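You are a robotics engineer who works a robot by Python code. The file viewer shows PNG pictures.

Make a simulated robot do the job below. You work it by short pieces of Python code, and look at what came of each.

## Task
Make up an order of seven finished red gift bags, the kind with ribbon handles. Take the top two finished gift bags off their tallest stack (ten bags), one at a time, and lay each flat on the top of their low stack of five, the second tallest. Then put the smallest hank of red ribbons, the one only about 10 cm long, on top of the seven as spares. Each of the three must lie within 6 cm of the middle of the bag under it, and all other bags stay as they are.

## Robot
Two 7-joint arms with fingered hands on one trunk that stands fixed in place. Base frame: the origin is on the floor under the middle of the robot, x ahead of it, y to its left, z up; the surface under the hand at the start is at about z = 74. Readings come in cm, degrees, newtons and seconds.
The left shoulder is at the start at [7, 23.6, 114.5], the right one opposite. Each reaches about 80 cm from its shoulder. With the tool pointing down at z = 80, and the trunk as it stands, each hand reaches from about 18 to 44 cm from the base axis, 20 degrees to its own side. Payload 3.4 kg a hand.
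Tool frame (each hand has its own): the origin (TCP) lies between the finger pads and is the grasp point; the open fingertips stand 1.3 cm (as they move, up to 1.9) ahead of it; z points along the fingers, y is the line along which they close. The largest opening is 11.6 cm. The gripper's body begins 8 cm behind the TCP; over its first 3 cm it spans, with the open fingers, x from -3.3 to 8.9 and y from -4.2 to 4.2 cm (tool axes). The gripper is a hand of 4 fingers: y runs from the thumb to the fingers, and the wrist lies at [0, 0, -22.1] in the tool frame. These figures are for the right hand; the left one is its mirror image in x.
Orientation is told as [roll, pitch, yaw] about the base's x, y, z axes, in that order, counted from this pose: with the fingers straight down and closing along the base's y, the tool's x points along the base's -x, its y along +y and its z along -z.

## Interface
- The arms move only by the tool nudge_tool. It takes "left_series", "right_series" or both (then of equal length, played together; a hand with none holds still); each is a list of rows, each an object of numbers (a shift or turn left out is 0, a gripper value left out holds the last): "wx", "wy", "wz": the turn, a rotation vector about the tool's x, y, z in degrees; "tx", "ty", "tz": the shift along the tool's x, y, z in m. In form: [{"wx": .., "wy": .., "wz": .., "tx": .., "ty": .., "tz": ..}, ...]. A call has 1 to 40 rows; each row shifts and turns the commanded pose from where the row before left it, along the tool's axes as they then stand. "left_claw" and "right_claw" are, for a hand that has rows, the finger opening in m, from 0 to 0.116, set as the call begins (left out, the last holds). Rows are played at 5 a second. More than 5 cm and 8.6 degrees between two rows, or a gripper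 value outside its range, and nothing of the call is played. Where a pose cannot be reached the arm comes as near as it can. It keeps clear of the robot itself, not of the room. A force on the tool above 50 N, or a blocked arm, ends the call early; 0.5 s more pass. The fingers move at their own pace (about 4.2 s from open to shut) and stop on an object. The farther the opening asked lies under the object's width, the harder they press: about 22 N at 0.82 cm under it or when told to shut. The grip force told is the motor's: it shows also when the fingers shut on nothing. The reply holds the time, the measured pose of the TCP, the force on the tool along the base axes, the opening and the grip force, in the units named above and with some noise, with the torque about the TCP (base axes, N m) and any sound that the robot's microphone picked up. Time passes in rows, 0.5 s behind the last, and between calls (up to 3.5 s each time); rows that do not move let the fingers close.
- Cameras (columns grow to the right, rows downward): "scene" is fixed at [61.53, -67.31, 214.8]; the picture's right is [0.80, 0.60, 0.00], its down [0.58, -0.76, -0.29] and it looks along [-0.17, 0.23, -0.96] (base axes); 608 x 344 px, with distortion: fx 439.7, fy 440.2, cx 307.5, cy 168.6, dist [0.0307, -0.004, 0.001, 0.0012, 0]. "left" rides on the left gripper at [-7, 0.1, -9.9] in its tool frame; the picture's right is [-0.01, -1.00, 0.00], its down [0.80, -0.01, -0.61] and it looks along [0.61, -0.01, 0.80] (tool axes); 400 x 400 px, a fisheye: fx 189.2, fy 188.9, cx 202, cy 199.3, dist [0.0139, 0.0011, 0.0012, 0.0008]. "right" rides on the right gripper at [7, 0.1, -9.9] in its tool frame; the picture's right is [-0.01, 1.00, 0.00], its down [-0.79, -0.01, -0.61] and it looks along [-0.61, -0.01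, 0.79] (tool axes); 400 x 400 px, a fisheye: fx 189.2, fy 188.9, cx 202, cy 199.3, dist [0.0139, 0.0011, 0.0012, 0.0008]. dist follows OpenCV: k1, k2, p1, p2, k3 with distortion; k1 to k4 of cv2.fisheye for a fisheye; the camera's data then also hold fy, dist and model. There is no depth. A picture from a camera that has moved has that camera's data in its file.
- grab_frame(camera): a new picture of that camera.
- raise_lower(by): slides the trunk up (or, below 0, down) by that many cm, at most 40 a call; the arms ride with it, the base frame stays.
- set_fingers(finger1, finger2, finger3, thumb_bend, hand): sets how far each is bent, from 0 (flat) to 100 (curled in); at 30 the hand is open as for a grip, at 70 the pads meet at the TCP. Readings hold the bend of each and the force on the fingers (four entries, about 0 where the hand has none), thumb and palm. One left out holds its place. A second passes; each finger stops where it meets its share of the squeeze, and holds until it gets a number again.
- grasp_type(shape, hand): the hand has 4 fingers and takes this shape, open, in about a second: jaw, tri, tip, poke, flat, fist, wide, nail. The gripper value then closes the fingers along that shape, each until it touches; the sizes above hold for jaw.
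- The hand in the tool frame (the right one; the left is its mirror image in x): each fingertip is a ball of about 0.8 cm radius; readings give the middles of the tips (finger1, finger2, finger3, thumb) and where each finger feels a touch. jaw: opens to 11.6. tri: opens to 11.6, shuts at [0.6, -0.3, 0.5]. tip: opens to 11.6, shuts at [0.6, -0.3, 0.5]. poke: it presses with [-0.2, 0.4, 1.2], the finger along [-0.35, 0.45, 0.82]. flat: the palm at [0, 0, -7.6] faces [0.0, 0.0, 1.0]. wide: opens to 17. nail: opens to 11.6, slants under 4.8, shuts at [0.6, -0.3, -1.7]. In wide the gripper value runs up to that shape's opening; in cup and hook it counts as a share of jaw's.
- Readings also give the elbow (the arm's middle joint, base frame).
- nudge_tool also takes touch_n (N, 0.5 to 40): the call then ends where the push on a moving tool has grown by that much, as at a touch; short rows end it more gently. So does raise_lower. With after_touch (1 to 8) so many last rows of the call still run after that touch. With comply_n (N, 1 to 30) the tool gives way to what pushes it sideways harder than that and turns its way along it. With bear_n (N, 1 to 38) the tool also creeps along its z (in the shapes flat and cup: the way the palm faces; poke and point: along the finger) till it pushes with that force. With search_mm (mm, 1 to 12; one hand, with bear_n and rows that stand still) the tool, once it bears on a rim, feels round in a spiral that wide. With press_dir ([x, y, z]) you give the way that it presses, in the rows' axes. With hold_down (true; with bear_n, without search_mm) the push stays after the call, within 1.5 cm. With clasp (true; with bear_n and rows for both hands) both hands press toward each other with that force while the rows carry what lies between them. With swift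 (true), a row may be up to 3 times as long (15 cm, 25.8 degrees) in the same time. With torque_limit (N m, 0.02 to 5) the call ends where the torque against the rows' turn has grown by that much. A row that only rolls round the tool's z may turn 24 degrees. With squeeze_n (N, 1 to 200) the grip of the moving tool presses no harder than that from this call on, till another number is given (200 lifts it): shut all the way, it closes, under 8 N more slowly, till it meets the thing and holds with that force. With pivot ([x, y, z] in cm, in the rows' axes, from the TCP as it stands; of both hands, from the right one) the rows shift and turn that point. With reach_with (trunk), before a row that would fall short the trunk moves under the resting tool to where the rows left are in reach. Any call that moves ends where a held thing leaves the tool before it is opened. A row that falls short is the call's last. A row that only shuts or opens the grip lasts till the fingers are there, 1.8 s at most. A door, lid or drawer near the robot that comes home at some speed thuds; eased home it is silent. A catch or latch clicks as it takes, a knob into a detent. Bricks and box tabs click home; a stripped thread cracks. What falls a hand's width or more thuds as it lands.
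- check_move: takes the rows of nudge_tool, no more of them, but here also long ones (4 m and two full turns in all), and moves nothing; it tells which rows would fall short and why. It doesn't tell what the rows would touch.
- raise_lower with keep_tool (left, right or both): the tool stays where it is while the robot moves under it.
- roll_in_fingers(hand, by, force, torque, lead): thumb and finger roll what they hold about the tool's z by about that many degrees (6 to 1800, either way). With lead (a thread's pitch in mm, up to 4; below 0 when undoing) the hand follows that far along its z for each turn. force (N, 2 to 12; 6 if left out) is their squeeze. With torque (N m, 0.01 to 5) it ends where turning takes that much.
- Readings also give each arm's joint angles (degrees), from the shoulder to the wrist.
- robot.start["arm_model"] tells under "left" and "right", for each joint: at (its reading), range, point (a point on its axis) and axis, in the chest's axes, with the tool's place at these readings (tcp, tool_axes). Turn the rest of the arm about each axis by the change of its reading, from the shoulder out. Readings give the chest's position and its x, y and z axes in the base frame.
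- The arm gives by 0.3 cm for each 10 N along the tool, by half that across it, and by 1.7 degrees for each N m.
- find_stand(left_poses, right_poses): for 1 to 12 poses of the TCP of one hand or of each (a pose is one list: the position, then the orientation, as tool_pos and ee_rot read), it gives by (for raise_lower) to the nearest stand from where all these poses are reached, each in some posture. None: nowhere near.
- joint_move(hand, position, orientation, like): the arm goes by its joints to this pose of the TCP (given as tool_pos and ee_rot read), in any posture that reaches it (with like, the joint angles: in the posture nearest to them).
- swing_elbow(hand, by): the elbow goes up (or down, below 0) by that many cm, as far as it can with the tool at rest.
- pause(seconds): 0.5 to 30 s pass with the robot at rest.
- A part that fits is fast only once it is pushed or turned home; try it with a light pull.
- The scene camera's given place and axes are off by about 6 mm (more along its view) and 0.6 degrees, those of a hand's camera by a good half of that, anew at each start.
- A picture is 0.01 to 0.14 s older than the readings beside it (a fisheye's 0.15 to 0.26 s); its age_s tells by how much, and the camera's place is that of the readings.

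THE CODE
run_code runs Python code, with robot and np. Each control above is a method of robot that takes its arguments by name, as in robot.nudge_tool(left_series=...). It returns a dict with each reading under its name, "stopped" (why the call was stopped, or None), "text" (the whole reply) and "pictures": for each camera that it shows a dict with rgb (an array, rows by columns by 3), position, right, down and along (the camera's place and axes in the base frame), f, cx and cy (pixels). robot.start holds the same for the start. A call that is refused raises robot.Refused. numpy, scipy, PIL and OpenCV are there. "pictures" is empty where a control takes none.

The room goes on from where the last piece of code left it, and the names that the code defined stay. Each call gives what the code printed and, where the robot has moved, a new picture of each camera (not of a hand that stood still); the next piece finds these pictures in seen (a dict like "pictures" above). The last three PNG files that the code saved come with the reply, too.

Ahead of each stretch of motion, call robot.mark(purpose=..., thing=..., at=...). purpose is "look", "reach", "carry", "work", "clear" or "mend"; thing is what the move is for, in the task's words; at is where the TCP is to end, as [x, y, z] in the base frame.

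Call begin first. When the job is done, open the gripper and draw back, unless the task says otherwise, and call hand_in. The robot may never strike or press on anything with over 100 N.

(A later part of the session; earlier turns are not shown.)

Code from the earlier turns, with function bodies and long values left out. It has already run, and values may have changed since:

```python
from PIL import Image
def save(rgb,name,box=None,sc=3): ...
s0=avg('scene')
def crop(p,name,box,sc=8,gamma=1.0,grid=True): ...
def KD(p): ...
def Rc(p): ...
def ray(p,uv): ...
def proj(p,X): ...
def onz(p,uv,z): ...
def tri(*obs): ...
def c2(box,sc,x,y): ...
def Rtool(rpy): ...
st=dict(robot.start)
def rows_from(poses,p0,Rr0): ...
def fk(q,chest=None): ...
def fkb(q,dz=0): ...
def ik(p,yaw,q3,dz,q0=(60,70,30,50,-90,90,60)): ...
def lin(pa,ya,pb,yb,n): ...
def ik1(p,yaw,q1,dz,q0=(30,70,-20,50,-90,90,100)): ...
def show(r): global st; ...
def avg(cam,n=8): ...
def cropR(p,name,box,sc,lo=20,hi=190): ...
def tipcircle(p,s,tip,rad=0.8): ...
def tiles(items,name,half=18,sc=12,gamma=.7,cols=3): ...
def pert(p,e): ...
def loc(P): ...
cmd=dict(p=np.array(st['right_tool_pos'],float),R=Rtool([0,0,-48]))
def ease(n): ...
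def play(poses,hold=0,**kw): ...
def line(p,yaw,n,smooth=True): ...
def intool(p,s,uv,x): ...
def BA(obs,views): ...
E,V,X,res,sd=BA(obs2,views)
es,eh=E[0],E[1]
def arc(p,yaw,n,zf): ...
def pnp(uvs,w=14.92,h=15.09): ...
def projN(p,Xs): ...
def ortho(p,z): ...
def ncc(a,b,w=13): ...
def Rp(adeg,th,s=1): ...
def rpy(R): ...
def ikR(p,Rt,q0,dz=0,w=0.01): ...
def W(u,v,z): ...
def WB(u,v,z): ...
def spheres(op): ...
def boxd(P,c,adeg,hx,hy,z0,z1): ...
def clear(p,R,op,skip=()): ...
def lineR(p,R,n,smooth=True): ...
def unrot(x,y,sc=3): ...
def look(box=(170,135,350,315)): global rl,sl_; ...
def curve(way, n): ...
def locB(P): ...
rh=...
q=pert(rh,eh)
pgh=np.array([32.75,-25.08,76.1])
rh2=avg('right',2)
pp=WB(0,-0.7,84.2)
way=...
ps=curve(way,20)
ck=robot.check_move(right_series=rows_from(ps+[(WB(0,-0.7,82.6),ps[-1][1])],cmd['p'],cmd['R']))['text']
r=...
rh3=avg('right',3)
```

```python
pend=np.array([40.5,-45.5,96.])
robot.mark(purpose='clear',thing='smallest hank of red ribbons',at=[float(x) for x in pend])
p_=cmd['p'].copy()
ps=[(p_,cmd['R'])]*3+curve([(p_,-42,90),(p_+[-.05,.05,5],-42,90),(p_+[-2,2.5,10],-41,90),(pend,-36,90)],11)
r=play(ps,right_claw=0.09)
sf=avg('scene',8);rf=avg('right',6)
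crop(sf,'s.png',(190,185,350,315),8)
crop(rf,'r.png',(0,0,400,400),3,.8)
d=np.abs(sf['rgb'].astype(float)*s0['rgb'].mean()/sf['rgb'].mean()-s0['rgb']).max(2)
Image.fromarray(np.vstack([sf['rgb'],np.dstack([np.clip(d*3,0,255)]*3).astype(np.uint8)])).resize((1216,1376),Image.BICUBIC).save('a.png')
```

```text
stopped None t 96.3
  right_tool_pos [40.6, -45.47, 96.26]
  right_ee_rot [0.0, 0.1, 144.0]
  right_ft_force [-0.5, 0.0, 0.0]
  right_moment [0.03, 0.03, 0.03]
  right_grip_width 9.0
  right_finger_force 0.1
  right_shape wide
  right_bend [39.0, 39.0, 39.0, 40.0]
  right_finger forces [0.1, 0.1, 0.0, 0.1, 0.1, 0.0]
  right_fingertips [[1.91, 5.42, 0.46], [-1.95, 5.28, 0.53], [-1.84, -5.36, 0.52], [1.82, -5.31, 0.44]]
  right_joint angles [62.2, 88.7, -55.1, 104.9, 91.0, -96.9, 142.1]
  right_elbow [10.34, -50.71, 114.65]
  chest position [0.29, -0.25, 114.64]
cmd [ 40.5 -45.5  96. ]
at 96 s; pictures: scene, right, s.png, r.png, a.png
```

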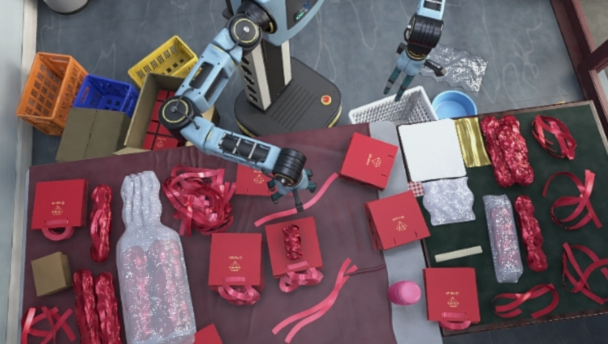

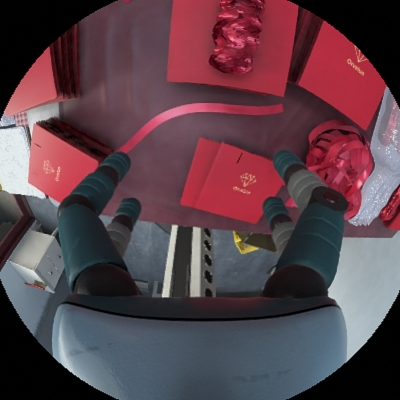

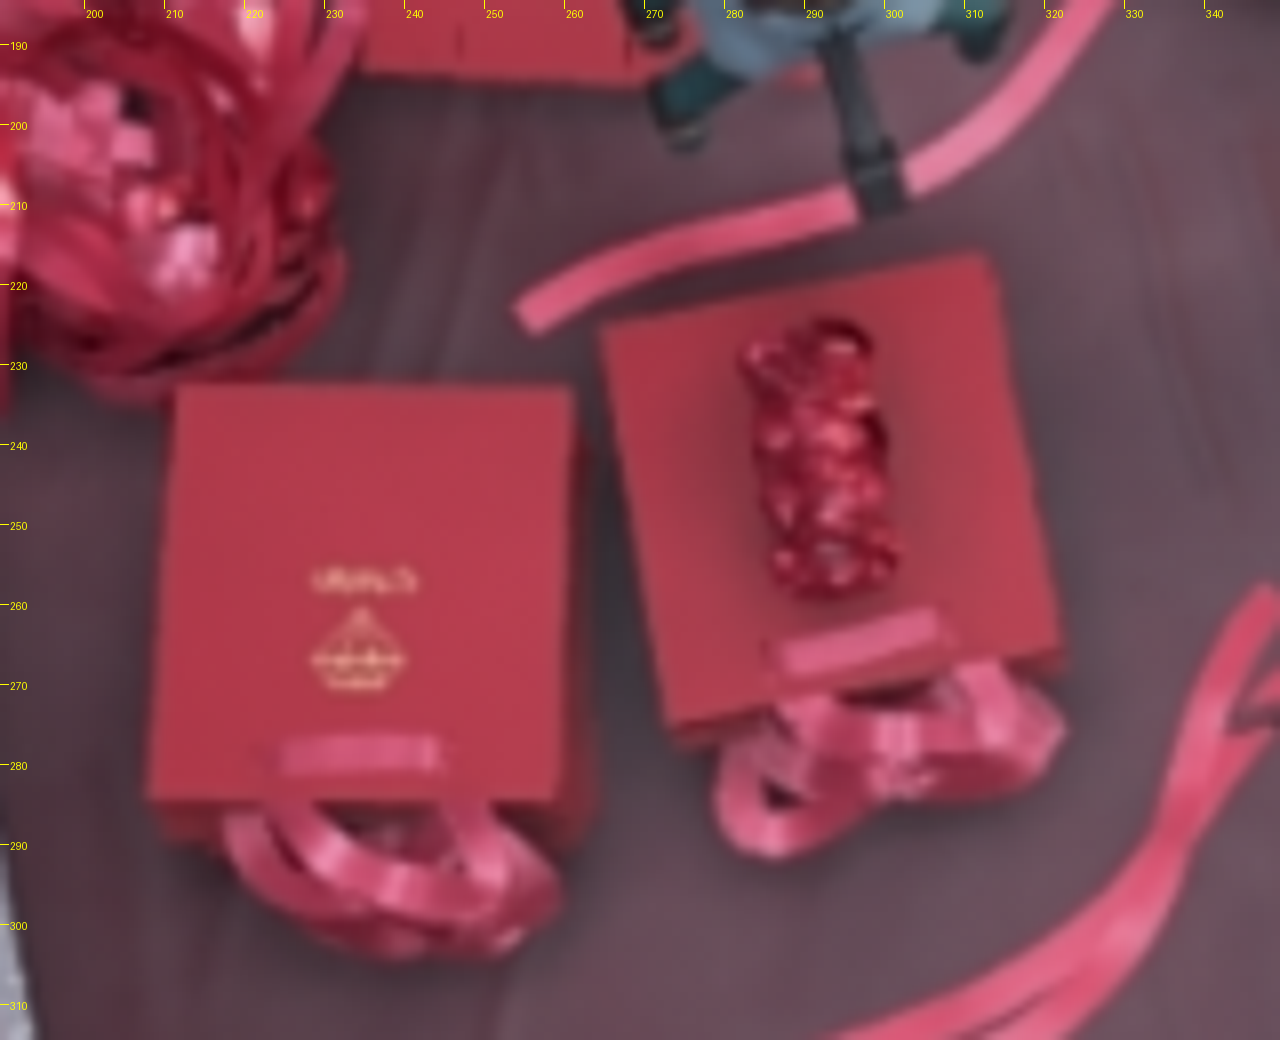

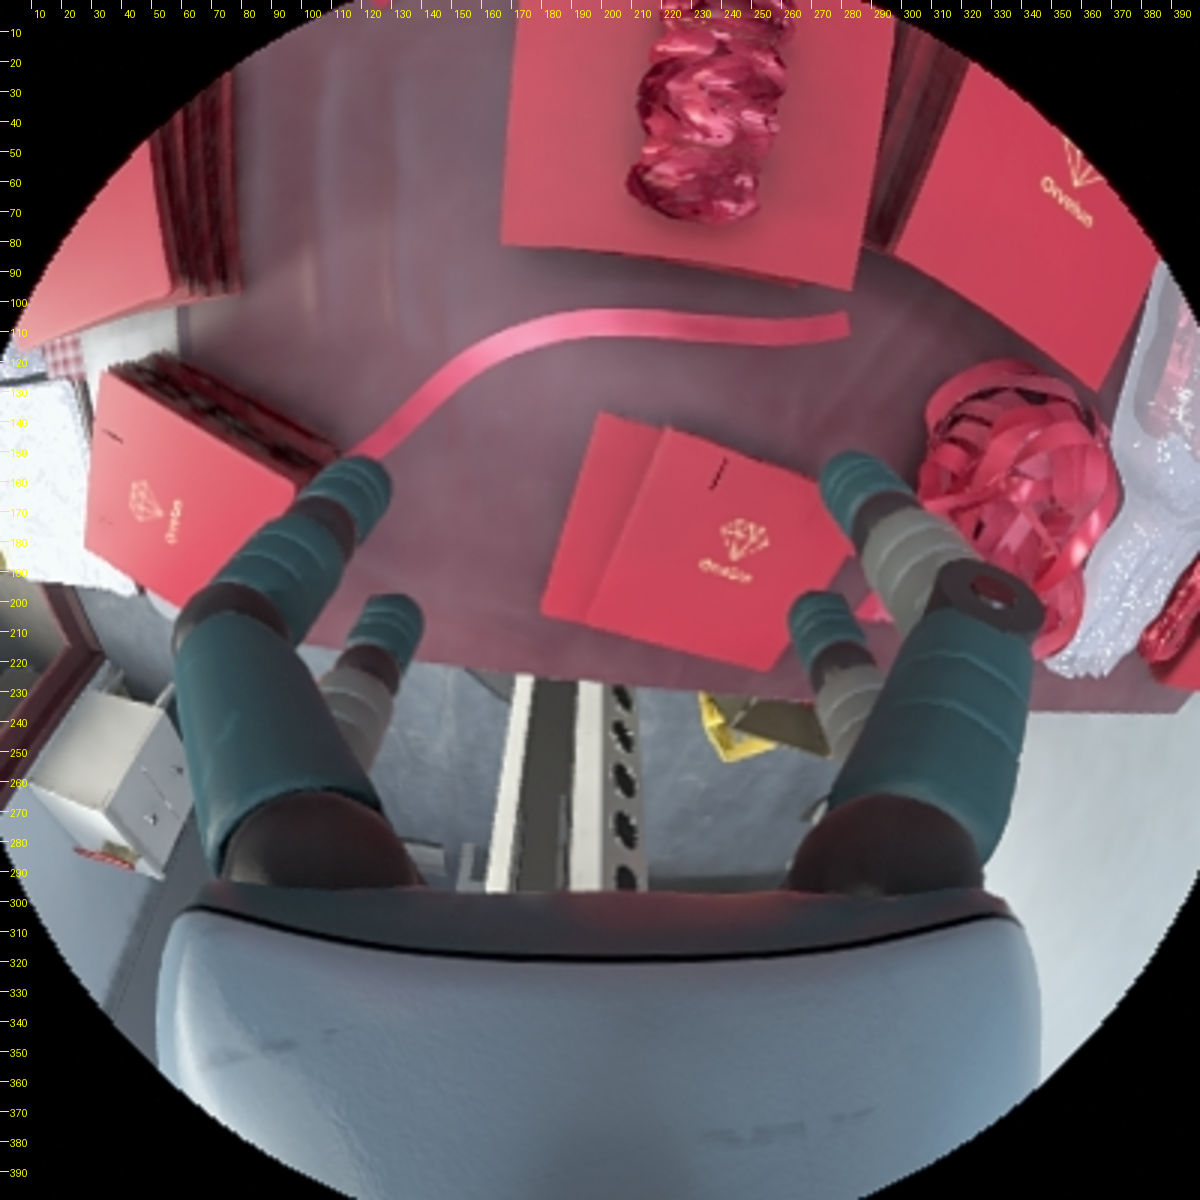

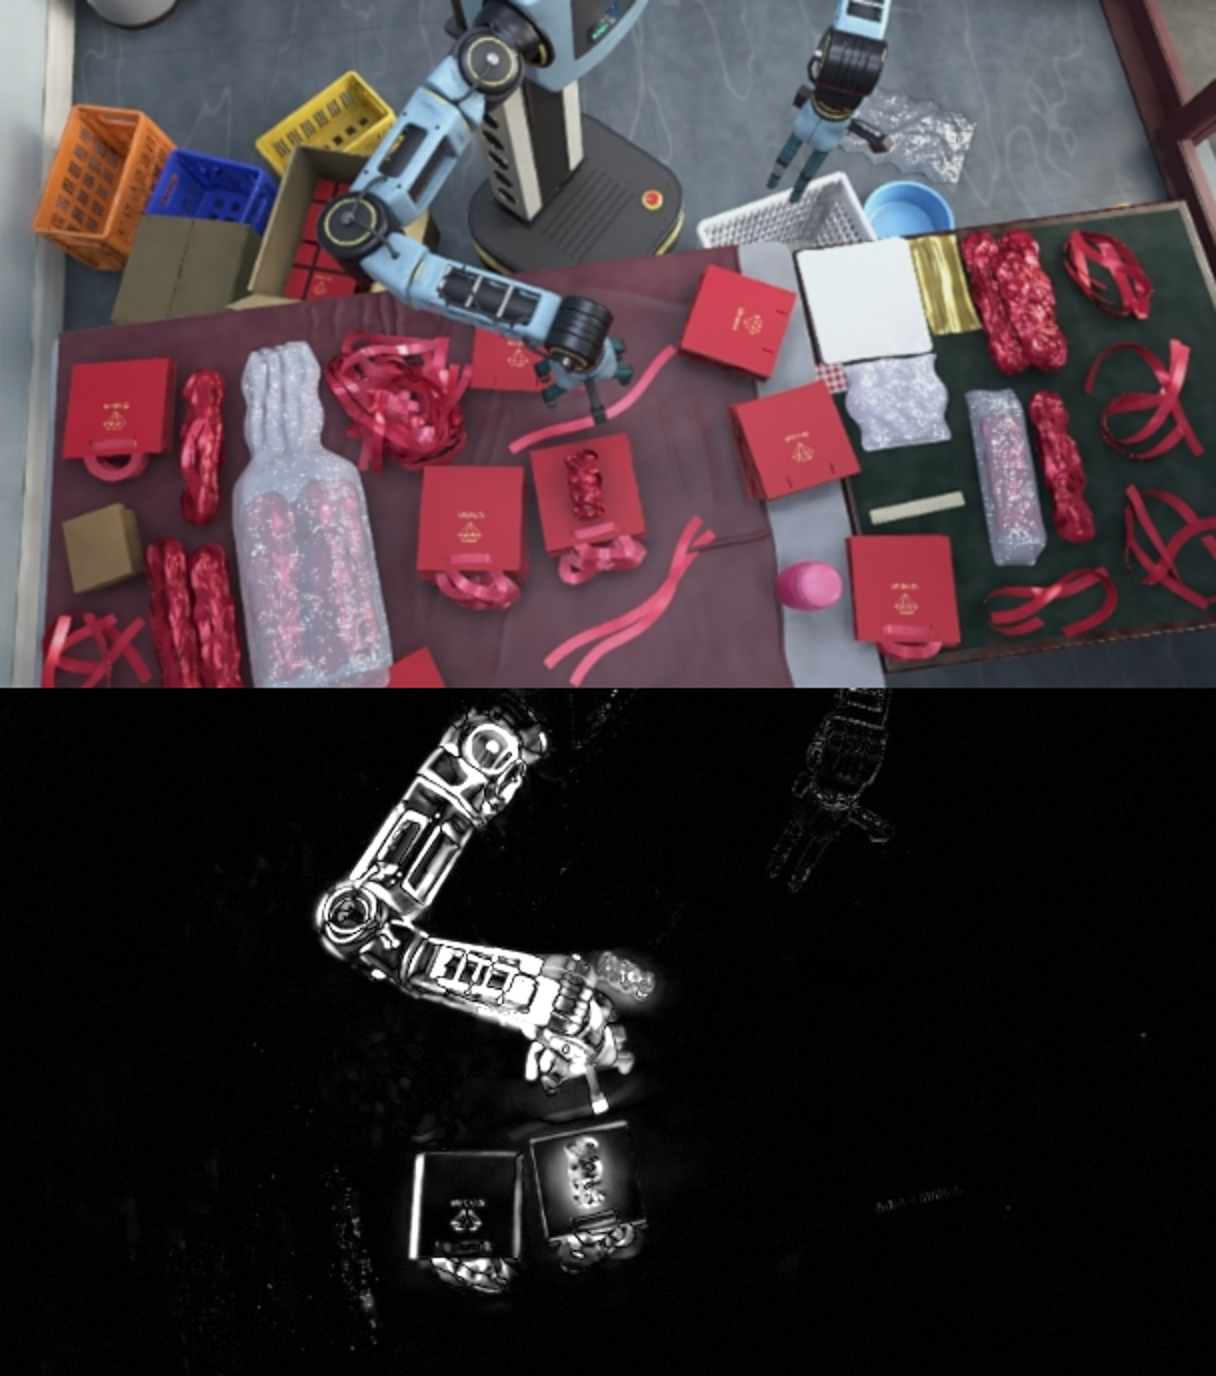

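```python
qs_=pert(sf,es);b=(190,185)
C=np.array([locB(onz(qs_,c2(b,8,*uv),81.3)) for uv in [(599,324),(988,250),(1063,648),(668,727)]]);print('top bag middle vs fifth',C.mean(0))
print('hank',locB(onz(qs_,c2(b,8,820,461),83)))
C=np.array([loc(onz(qs_,c2(b,8,*uv),82.14)) for uv in [(175,383),(574,387),(556,801),(144,799)]]);print('top of the eight',C.mean(0))
```

```text
top bag middle vs fifth [-0.14 -0.36 81.3 ]
hank [-0.34 -1.03 83.  ]
top of the eight [ 0.69 -0.16 82.14]
at 96 s; pictures: none, as the robot has not moved
```

Request:
hand_in()

```text
Handed in.
```

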